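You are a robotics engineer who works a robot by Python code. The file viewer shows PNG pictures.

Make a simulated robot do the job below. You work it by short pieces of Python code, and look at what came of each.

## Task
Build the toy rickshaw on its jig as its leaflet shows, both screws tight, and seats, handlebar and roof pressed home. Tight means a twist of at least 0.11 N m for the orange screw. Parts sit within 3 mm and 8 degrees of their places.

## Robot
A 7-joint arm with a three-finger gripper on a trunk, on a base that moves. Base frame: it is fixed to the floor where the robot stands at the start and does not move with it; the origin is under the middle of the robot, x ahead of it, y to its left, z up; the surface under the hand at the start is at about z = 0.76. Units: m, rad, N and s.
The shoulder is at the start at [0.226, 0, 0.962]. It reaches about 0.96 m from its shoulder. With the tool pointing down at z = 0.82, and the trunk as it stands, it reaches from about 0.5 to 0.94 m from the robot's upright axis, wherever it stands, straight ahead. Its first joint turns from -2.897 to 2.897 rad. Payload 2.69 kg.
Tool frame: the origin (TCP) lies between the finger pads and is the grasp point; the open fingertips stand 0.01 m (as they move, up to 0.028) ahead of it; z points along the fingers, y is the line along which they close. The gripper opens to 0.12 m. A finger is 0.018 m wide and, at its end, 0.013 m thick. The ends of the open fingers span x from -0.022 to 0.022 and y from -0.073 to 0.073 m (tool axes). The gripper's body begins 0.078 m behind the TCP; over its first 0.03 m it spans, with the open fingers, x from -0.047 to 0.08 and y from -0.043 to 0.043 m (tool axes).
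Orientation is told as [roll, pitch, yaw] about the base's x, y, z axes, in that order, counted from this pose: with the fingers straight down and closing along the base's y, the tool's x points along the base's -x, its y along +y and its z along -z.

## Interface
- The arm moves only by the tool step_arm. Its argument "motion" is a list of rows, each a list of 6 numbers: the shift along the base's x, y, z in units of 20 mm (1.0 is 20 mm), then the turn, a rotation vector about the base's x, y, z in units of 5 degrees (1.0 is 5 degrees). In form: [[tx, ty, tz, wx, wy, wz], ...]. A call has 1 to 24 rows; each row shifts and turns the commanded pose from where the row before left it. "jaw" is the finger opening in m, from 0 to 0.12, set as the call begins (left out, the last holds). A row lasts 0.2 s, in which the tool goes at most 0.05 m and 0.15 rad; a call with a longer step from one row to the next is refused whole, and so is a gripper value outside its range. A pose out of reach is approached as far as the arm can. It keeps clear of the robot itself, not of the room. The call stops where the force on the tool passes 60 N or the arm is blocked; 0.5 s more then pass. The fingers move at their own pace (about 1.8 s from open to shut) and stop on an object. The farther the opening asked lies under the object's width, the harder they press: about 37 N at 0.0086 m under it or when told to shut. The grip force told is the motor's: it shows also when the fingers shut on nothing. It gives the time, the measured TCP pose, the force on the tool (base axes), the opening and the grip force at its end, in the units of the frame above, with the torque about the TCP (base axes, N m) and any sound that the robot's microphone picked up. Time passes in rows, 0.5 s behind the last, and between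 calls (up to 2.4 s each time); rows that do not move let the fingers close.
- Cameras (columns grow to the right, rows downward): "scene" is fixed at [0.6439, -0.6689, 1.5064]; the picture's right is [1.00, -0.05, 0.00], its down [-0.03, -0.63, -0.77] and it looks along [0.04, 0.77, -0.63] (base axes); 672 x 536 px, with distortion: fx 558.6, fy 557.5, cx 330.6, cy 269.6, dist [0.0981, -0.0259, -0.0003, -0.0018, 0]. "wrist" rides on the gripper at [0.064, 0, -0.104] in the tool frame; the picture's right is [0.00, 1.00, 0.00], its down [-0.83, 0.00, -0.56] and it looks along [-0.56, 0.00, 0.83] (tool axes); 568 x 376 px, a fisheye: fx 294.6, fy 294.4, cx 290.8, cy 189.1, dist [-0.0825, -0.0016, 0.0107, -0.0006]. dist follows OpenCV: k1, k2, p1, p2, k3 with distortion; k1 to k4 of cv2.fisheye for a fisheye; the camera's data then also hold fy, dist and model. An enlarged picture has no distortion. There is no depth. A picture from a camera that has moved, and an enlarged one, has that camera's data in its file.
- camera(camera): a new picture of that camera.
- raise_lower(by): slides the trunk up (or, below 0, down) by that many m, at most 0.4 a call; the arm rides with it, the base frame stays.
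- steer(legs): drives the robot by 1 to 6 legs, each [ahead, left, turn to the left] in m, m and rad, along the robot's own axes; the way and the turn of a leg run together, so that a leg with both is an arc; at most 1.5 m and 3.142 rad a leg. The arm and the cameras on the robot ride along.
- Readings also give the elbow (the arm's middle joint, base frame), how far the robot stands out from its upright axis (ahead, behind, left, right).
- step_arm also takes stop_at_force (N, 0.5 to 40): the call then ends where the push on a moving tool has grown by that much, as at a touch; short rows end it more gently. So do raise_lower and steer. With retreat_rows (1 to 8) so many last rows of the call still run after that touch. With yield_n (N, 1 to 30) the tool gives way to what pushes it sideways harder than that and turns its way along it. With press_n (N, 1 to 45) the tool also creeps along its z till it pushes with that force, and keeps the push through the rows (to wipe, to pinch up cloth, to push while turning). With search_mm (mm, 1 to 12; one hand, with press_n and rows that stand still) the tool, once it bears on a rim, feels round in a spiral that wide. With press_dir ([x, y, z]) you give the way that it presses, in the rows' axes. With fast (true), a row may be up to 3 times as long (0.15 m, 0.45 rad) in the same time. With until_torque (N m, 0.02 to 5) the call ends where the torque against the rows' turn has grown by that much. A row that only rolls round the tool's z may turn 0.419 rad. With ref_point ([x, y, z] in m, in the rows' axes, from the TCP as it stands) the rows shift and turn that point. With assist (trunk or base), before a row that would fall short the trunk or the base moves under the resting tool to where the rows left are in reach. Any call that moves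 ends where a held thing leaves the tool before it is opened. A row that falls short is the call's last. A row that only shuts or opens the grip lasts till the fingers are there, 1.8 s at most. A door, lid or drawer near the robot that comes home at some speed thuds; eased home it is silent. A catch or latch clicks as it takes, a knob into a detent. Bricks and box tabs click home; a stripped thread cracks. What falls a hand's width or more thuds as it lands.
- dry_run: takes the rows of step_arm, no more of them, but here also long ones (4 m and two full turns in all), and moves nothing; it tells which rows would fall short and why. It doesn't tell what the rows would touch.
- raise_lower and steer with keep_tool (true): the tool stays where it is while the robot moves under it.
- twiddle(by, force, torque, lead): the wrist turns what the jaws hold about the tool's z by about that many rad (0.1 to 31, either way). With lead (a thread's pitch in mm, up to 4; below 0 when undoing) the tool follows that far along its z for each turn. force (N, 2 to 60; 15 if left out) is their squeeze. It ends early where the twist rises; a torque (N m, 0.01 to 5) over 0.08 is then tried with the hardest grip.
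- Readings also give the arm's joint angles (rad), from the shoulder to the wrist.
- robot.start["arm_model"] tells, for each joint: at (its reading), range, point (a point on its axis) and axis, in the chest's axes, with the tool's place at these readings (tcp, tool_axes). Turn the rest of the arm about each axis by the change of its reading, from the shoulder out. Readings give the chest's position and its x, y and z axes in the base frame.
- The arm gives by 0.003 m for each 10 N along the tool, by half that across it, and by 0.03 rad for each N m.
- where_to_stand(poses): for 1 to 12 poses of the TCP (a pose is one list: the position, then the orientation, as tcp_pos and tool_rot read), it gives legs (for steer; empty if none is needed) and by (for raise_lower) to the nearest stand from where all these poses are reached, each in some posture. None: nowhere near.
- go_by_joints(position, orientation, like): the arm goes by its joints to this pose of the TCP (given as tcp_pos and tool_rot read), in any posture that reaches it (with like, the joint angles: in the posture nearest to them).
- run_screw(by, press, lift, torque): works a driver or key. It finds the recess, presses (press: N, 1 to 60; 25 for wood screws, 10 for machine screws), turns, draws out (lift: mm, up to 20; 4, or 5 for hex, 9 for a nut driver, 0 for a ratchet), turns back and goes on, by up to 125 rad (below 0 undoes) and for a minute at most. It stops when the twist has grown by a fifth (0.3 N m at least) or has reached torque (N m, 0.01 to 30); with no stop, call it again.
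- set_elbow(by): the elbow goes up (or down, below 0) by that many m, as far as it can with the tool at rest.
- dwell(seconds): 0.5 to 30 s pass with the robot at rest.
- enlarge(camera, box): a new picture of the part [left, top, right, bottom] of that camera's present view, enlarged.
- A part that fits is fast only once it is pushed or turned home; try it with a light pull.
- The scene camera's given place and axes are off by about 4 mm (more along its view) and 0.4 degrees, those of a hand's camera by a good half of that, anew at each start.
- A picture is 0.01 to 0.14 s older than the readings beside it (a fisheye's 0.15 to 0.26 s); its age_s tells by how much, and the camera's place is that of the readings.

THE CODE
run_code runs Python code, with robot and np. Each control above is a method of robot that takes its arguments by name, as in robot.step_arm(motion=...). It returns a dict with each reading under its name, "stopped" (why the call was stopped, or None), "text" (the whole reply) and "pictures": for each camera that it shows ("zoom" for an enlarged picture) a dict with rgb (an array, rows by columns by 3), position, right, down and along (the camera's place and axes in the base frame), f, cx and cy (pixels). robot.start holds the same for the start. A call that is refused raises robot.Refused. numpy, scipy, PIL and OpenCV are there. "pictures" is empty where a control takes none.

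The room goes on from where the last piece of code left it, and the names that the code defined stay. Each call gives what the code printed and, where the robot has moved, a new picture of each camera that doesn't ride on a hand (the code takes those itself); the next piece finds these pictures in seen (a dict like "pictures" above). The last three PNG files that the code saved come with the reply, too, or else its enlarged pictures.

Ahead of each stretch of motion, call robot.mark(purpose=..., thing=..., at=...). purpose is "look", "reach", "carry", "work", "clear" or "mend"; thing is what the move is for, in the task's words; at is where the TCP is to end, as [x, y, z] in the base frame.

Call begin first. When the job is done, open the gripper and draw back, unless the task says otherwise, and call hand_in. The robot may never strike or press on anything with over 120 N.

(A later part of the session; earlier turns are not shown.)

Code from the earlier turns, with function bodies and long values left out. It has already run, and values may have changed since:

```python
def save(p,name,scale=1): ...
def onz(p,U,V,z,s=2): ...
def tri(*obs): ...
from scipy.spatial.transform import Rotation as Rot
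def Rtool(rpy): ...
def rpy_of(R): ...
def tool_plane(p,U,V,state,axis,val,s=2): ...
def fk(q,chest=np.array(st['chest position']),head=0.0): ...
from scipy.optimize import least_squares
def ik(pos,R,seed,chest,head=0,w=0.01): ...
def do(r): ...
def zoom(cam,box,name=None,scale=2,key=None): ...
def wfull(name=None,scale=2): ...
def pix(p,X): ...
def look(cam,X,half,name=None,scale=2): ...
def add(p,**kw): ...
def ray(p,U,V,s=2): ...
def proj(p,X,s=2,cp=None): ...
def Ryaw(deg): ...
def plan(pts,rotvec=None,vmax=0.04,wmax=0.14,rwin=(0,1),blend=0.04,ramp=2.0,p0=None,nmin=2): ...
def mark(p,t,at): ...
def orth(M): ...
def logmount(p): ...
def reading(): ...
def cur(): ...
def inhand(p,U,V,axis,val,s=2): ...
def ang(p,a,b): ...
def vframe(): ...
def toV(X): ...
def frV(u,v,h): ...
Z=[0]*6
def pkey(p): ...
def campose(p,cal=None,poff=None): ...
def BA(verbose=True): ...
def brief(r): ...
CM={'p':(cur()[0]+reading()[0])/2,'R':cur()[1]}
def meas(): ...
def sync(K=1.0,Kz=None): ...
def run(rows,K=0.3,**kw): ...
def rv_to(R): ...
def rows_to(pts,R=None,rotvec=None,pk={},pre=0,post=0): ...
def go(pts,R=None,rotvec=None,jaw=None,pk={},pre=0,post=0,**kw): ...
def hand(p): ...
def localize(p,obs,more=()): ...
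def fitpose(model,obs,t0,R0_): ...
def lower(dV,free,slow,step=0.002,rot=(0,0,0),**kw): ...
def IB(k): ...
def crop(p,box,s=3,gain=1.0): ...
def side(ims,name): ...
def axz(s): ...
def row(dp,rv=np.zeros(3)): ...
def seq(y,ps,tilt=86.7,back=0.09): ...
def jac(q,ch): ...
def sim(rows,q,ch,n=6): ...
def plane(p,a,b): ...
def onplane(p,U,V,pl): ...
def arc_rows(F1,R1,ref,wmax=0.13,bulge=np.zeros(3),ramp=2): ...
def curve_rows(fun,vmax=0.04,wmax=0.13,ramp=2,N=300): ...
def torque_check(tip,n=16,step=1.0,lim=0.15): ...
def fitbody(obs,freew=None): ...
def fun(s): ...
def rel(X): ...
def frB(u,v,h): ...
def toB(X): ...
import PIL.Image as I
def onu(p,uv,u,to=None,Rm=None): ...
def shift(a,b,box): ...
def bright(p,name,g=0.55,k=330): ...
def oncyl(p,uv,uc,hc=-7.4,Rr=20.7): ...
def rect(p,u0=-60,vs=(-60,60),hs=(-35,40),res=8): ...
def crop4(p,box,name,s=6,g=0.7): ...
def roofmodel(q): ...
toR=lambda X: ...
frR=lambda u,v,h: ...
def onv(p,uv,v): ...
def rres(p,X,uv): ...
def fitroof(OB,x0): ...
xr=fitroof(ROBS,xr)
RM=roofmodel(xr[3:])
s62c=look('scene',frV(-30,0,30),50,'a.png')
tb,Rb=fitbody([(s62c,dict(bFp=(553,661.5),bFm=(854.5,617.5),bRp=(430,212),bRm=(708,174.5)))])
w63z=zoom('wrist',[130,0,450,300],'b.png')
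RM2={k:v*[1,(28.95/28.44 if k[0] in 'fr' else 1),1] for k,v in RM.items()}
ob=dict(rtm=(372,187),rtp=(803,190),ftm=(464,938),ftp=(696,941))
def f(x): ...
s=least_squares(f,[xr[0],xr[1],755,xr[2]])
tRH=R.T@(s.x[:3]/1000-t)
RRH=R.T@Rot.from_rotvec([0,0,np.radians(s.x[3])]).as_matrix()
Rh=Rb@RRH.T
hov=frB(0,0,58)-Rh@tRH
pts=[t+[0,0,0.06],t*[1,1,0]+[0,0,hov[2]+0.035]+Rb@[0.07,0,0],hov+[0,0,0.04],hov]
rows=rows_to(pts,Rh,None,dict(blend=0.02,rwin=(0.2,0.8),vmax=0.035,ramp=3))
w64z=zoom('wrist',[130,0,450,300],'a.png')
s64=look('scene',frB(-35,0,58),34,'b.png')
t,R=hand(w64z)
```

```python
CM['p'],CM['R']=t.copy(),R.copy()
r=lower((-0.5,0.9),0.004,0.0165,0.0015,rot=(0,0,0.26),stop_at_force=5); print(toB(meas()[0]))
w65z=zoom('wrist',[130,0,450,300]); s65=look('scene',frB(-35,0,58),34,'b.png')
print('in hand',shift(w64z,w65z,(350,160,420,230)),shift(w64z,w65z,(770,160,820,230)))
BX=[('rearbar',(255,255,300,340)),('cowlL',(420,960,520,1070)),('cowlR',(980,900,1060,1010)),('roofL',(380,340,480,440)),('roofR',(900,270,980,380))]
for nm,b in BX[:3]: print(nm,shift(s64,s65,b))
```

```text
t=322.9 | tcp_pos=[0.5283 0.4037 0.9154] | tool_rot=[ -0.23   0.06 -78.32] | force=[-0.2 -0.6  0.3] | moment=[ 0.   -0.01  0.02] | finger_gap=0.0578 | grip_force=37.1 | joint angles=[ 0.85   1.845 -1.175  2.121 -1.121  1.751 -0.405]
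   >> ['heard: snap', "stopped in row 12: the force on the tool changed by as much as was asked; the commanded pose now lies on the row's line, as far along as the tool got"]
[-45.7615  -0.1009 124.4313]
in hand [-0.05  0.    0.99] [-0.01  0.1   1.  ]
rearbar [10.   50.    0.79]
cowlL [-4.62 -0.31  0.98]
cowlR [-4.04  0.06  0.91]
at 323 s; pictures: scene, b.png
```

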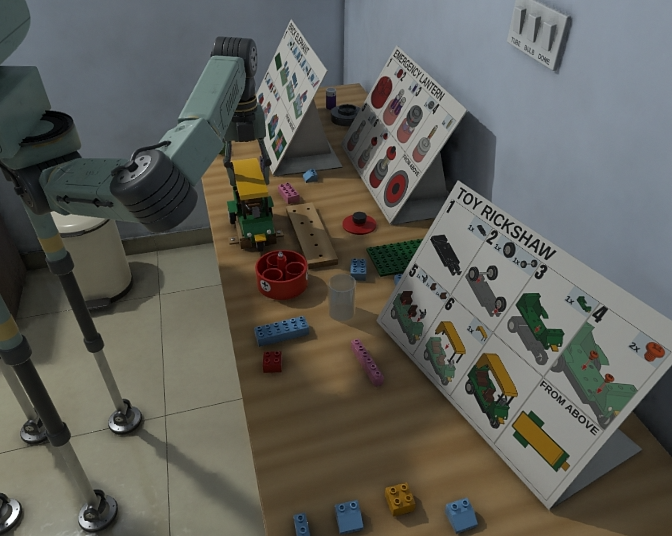

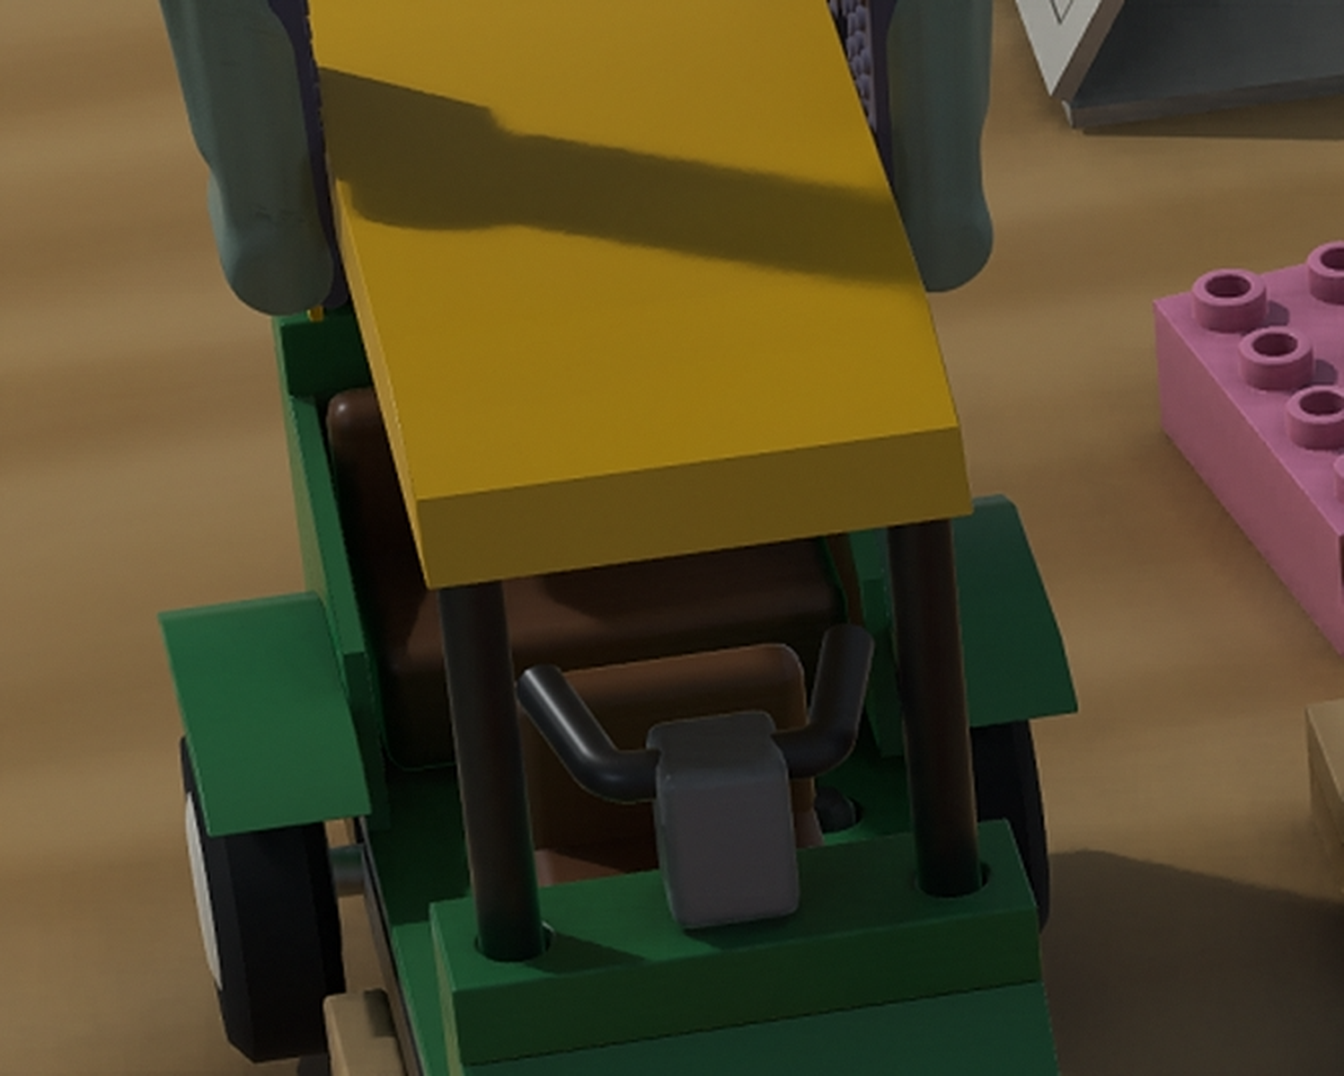

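```python
z0=meas()[0].copy(); mark('work','roof',z0)
r=run([row([0,0,-0.002]),row([0,0,-0.002]),row([0,0,-0.002]),Z,Z],K=0); print(toB(meas()[0]))
s66a=look('scene',frB(-35,0,58),34); w66a=zoom('wrist',[130,0,450,300])
F=r['force'][2]; up=min(0.008,F/2500+0.001)
r=run([row([0,0,up*0.6]),row([0,0,up*0.4]),Z,Z],K=0); print(toB(meas()[0]),up)
s66=look('scene',frB(-35,0,58),34,'b.png'); w66=zoom('wrist',[130,0,450,300])
BX=[('fender',(140,590,260,680)),('cowlL',(420,970,520,1070)),('roofL',(400,470,500,570)),('roofR',(910,400,990,510))]
for nm,b in BX: print(nm,shift(s65,s66a,b),shift(s65,s66,b))
print('in hand',shift(w65z,w66,(350,160,420,230)),shift(w65z,w66,(440,900,500,960)))
```

```text
t=323.9 | tcp_pos=[0.5282 0.4037 0.9154] | tool_rot=[ -0.23   0.06 -78.32] | force=[ 0.6 -0.8 15.1] | moment=[-0.1   0.08  0.  ] | finger_gap=0.0578 | grip_force=37.1 | joint angles=[ 0.848  1.843 -1.176  2.119 -1.122  1.749 -0.407]
   >> ['mean force: [0.82, -0.5, 15.22]']
[-45.7778  -0.1791 124.4339]
t=324.8 | tcp_pos=[0.5283 0.4037 0.9154] | tool_rot=[ -0.23   0.06 -78.32] | force=[-0.1  0.  -2.5] | moment=[-0.01 -0.01 -0.03] | finger_gap=0.0578 | grip_force=36.9 | joint angles=[ 0.85   1.845 -1.173  2.119 -1.121  1.751 -0.407]
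   >> ['mean force: [0.4, 0.04, -2.74]']
[-45.7542  -0.0755 124.4297] 0.00704
fender [0.05 0.   1.  ] [-0.1  -0.19  1.  ]
cowlL [0.02 0.06 1.  ] [ 0.17 -0.33  1.  ]
roofL [-0.29  0.52  1.  ] [ 0.34 -0.84  0.99]
roofR [-0.26  0.02  1.  ] [ 0.29 -0.15  0.99]
in hand [-0.01  0.05  1.  ] [0.02 0.01 1.  ]
at 325 s; pictures: scene, b.png
```

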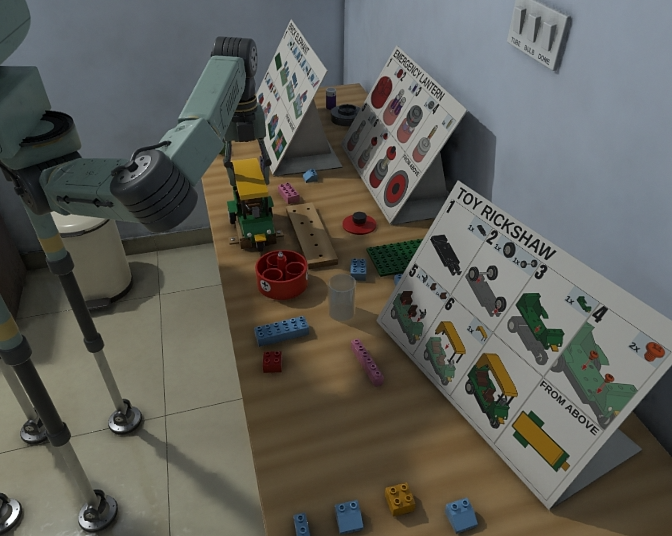

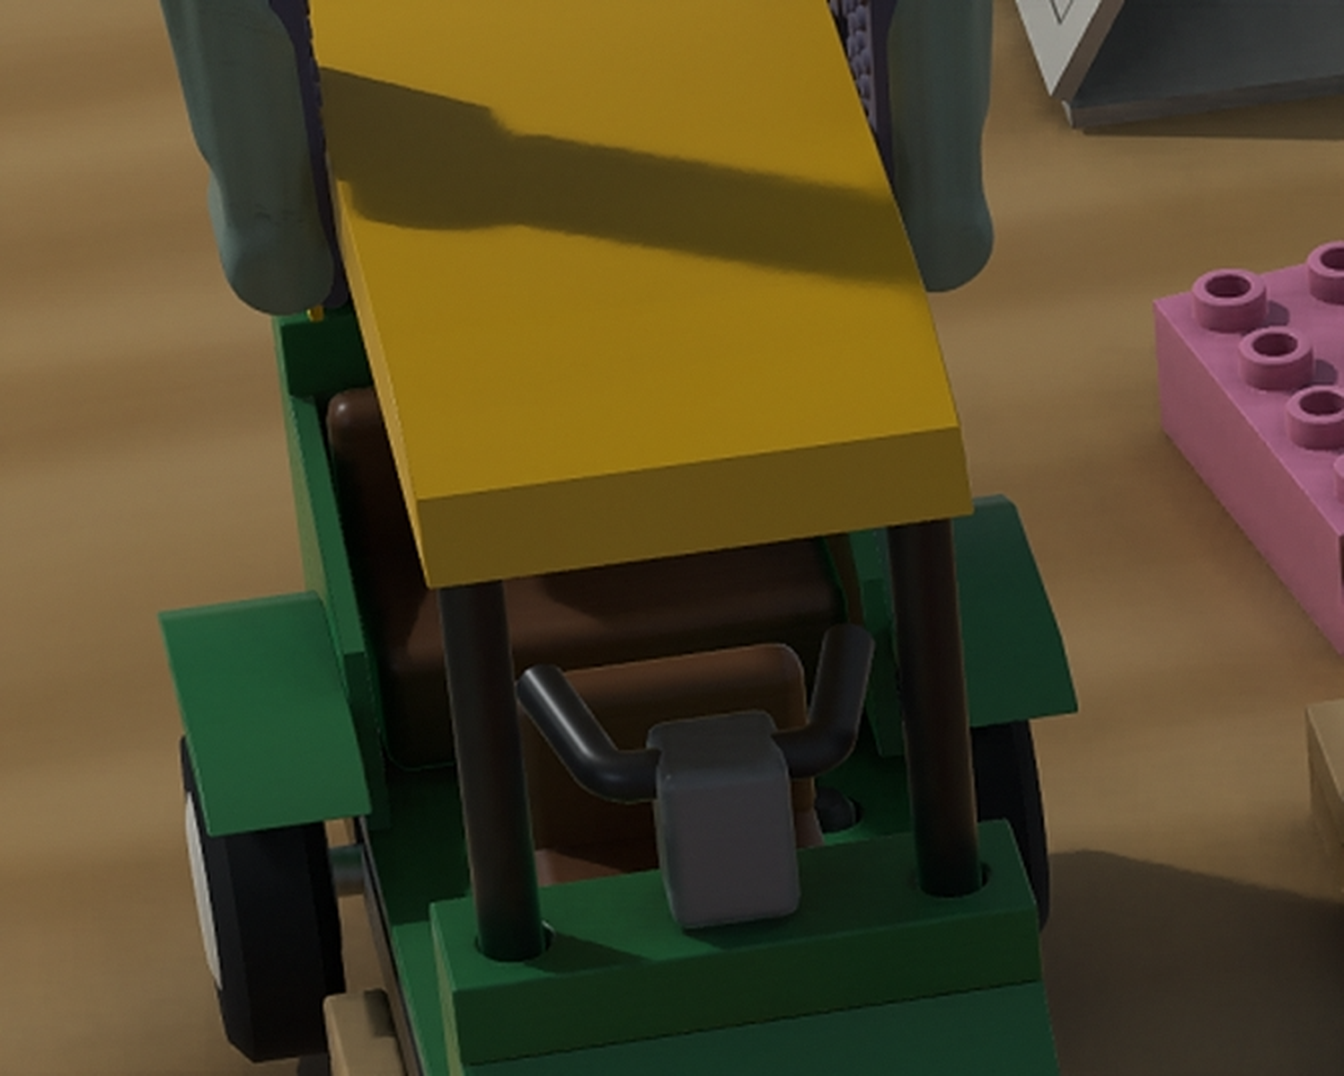

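```python
end=frB(-110,-80,225)
mark('clear','roof',end)
r=run([row([0,0,-0.001])],jaw=0.09); sync(1); p0=CM['p'].copy()
r=go([p0+[0,0,0.06],end],pk=dict(blend=0.025),post=2)
w67=wfull('a.png'); s67=look('scene',frB(-35,0,45),56,'b.png')
l67=zoom('scene',[380,270,600,480],'c.png')
```

```text
t=325.6 | tcp_pos=[0.5284 0.4038 0.9155] | tool_rot=[ -0.23   0.   -77.86] | force=[-0.5 -0.3 -0.1] | moment=[ 0.01 -0.02  0.04] | finger_gap=0.0903 | grip_force=0.5 | joint angles=[ 0.848  1.843 -1.173  2.119 -1.122  1.752 -0.414]
t=327.5 | tcp_pos=[0.4354 0.4471 1.0159] | tool_rot=[ -0.23  -0.11 -77.86] | force=[-0.6 -0.5 -0.3] | moment=[ 0.01  0.03 -0.03] | finger_gap=0.0903 | grip_force=0.2 | joint angles=[ 0.778  2.047 -0.918  2.112 -0.808  1.801 -0.194]
   >> ['mean force: [-0.3, 0.54, -0.05]']
   at [0.435  0.4479 1.0156] err cam [-2.2 -1.6 -0.4] read [-1.4 -3.2  0.2] rpy [ -0.22  -0.12 -77.88]
at 328 s; pictures: scene, a.png, b.png, c.png
```

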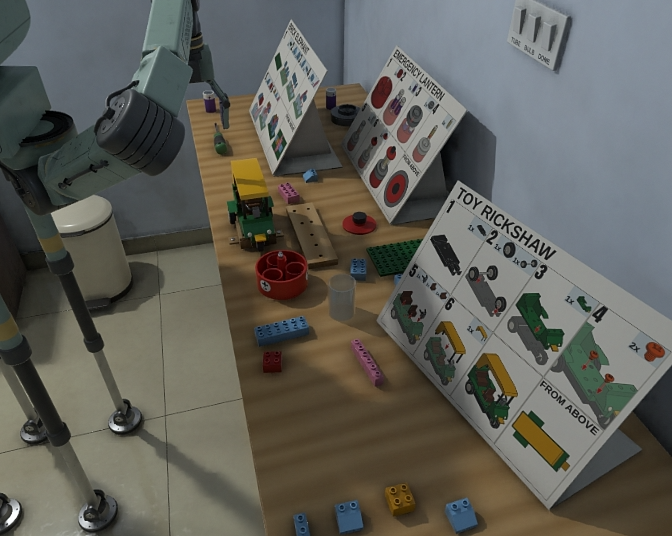

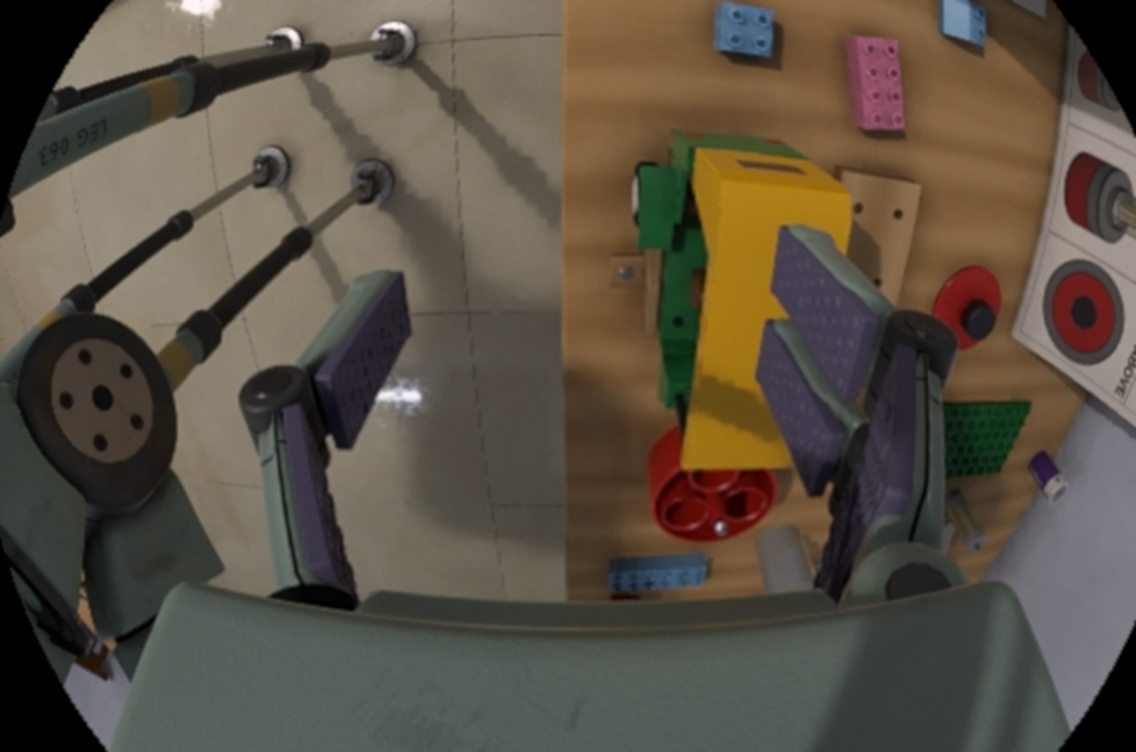

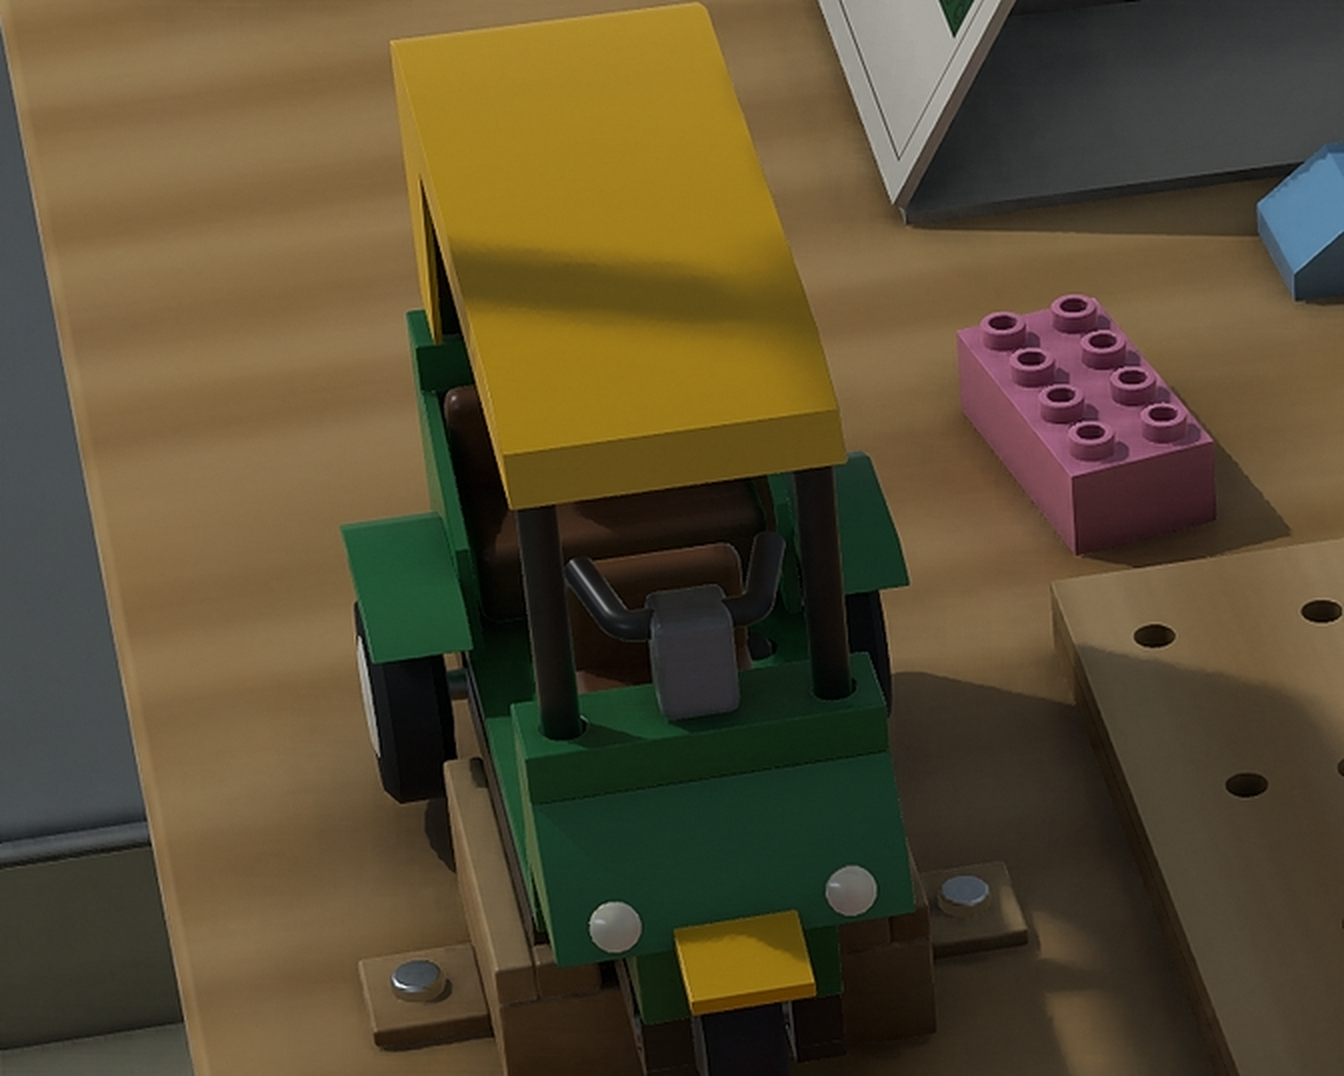

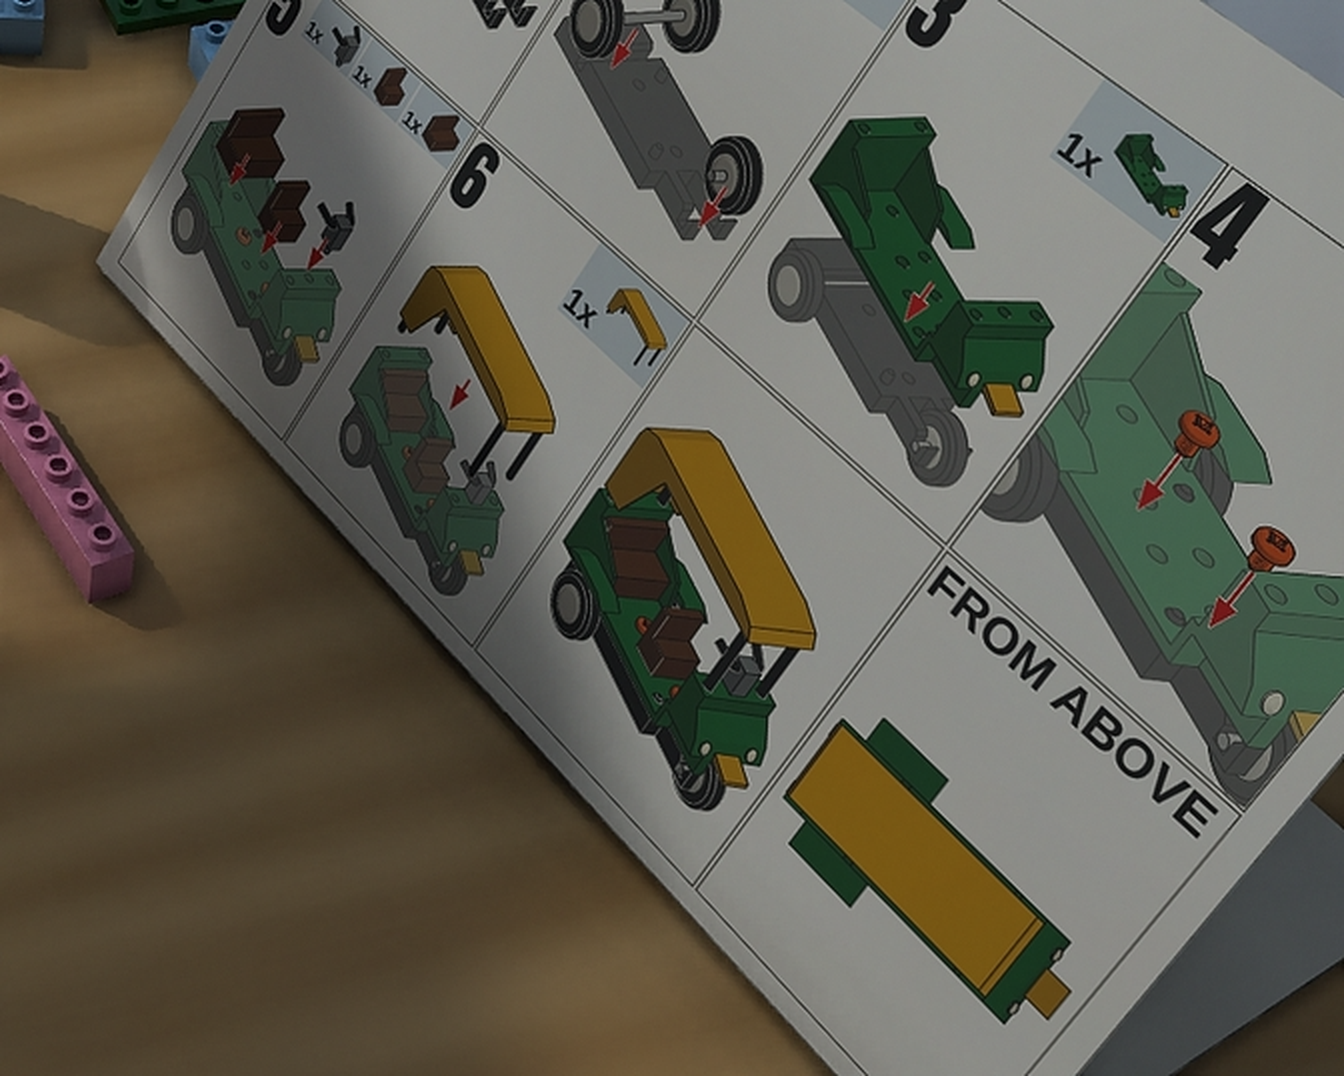

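```python
tb,Rb=fitbody([(s67,dict(bcr1=(511,707),bcl1=(869,652),bcr0=(527,757),bcl0=(884,704),bbr0=(415,348),bbr1=(406,312)))])
for k,uv in [('ftm',(504,455)),('ftp',(836,410))]: print(k,onu(s67,uv,32.2))
for uv in [(390,43),(705,3)]: print('rear top',onu(s67,uv,-104.6))
r62,r67=rect(s62c),rect(s67)
f_=shift(r62,r67,(100,100,400,300)); w_=shift(r62,r67,(60,560,330,800)); print('axle change mm',f_,w_,(w_[0]-f_[0])/16)
sF2=look('scene',frV(45,0,-3),15)
wz=zoom('wrist',[305,55,415,165]); bright(wz,'a.png',0.7,300)
A=robot.start['pictures']['scene']['rgb']; B=robot.camera(camera='scene')['pictures']['scene']['rgb']
I.fromarray(np.hstack([A[:,170:],B[:,170:]])).resize((1506,804),I.LANCZOS).save('b.png'); bright(sF2,'c.png')
```

```text
body u,v,yaw [0.5319 0.703 ] 0.18677830121778885 off [0. 0. 0. 0. 0. 0.] res [ 1.8 -2.2 -2.9 -0.3  0.2  1.1  0.2 -0.1  0.6  0.5  0.1  1.5]
ftm [ 32.2   -28.967 108.297]
ftp [ 32.2     28.015  107.8431]
rear top [-104.6     -29.3399  114.9283]
rear top [-104.6      29.1247  114.7661]
axle change mm [-6.45 -2.62  0.99] [-5.92 -5.13  1.  ] 0.033125000000000016
at 328 s; pictures: a.png, b.png, c.png
```

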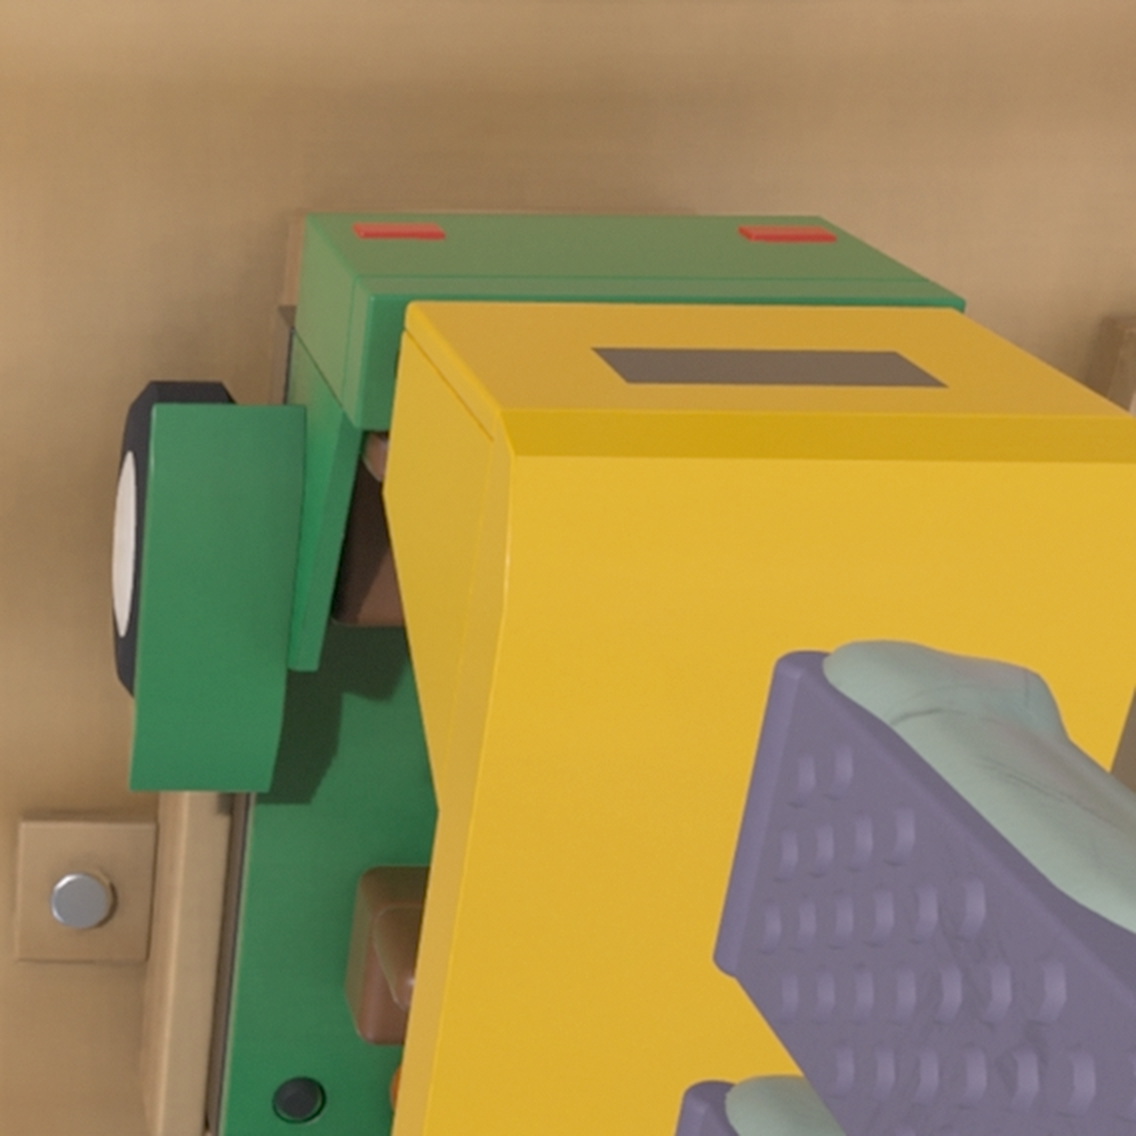

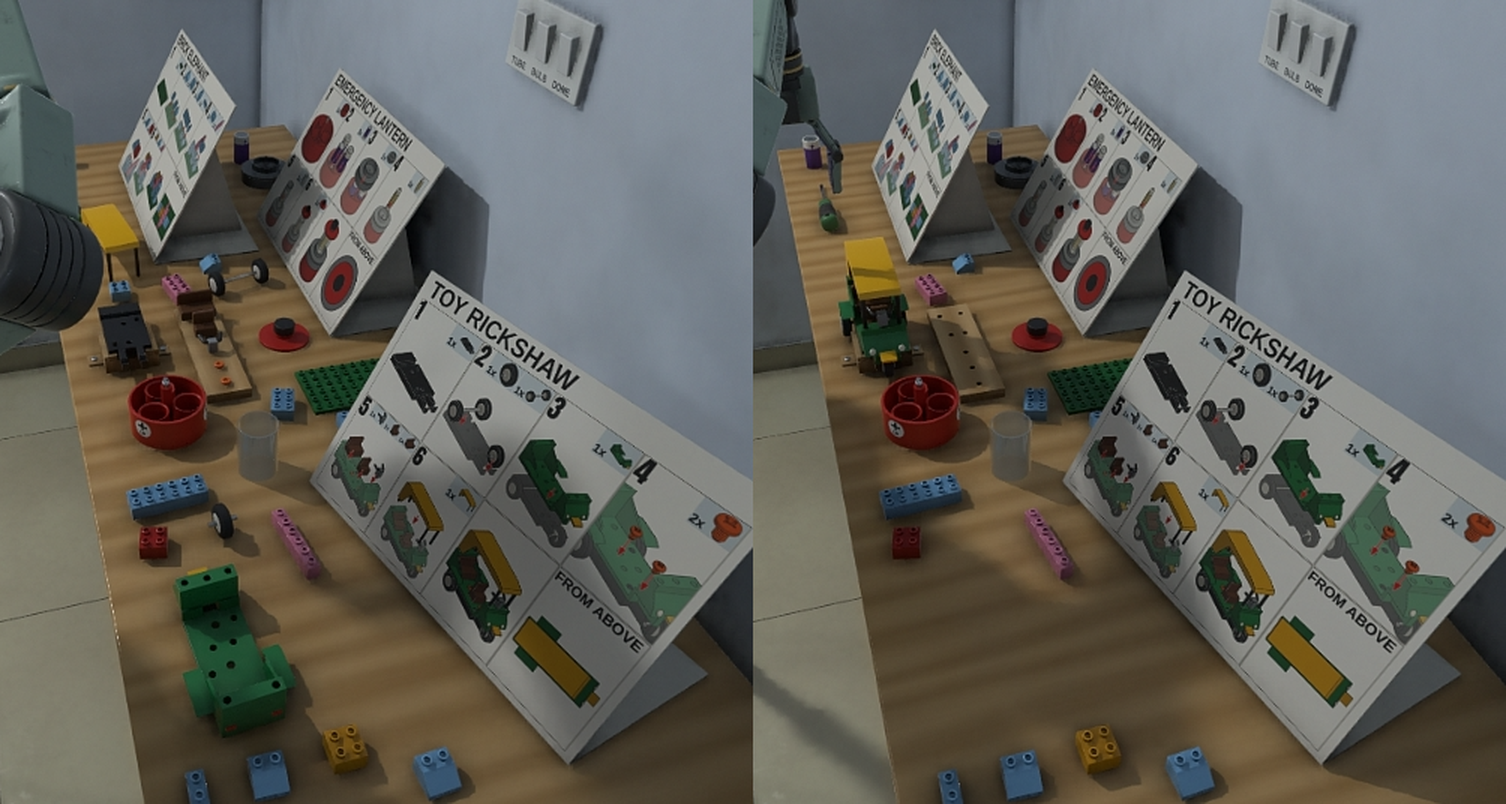

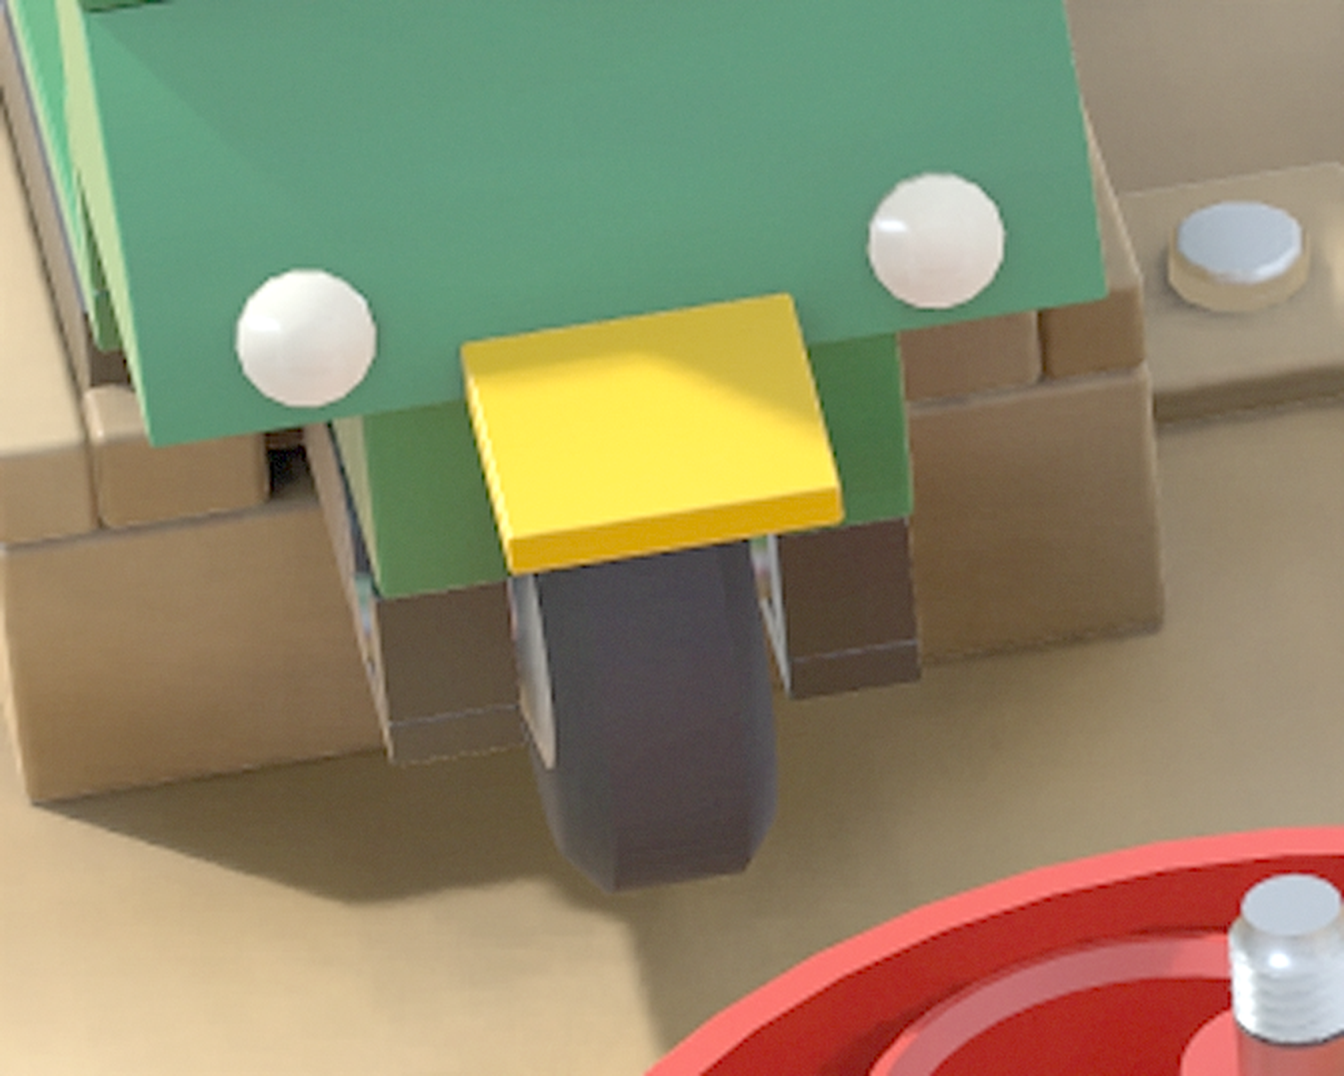

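Request:
hand_in()

```text
Handed in.
```

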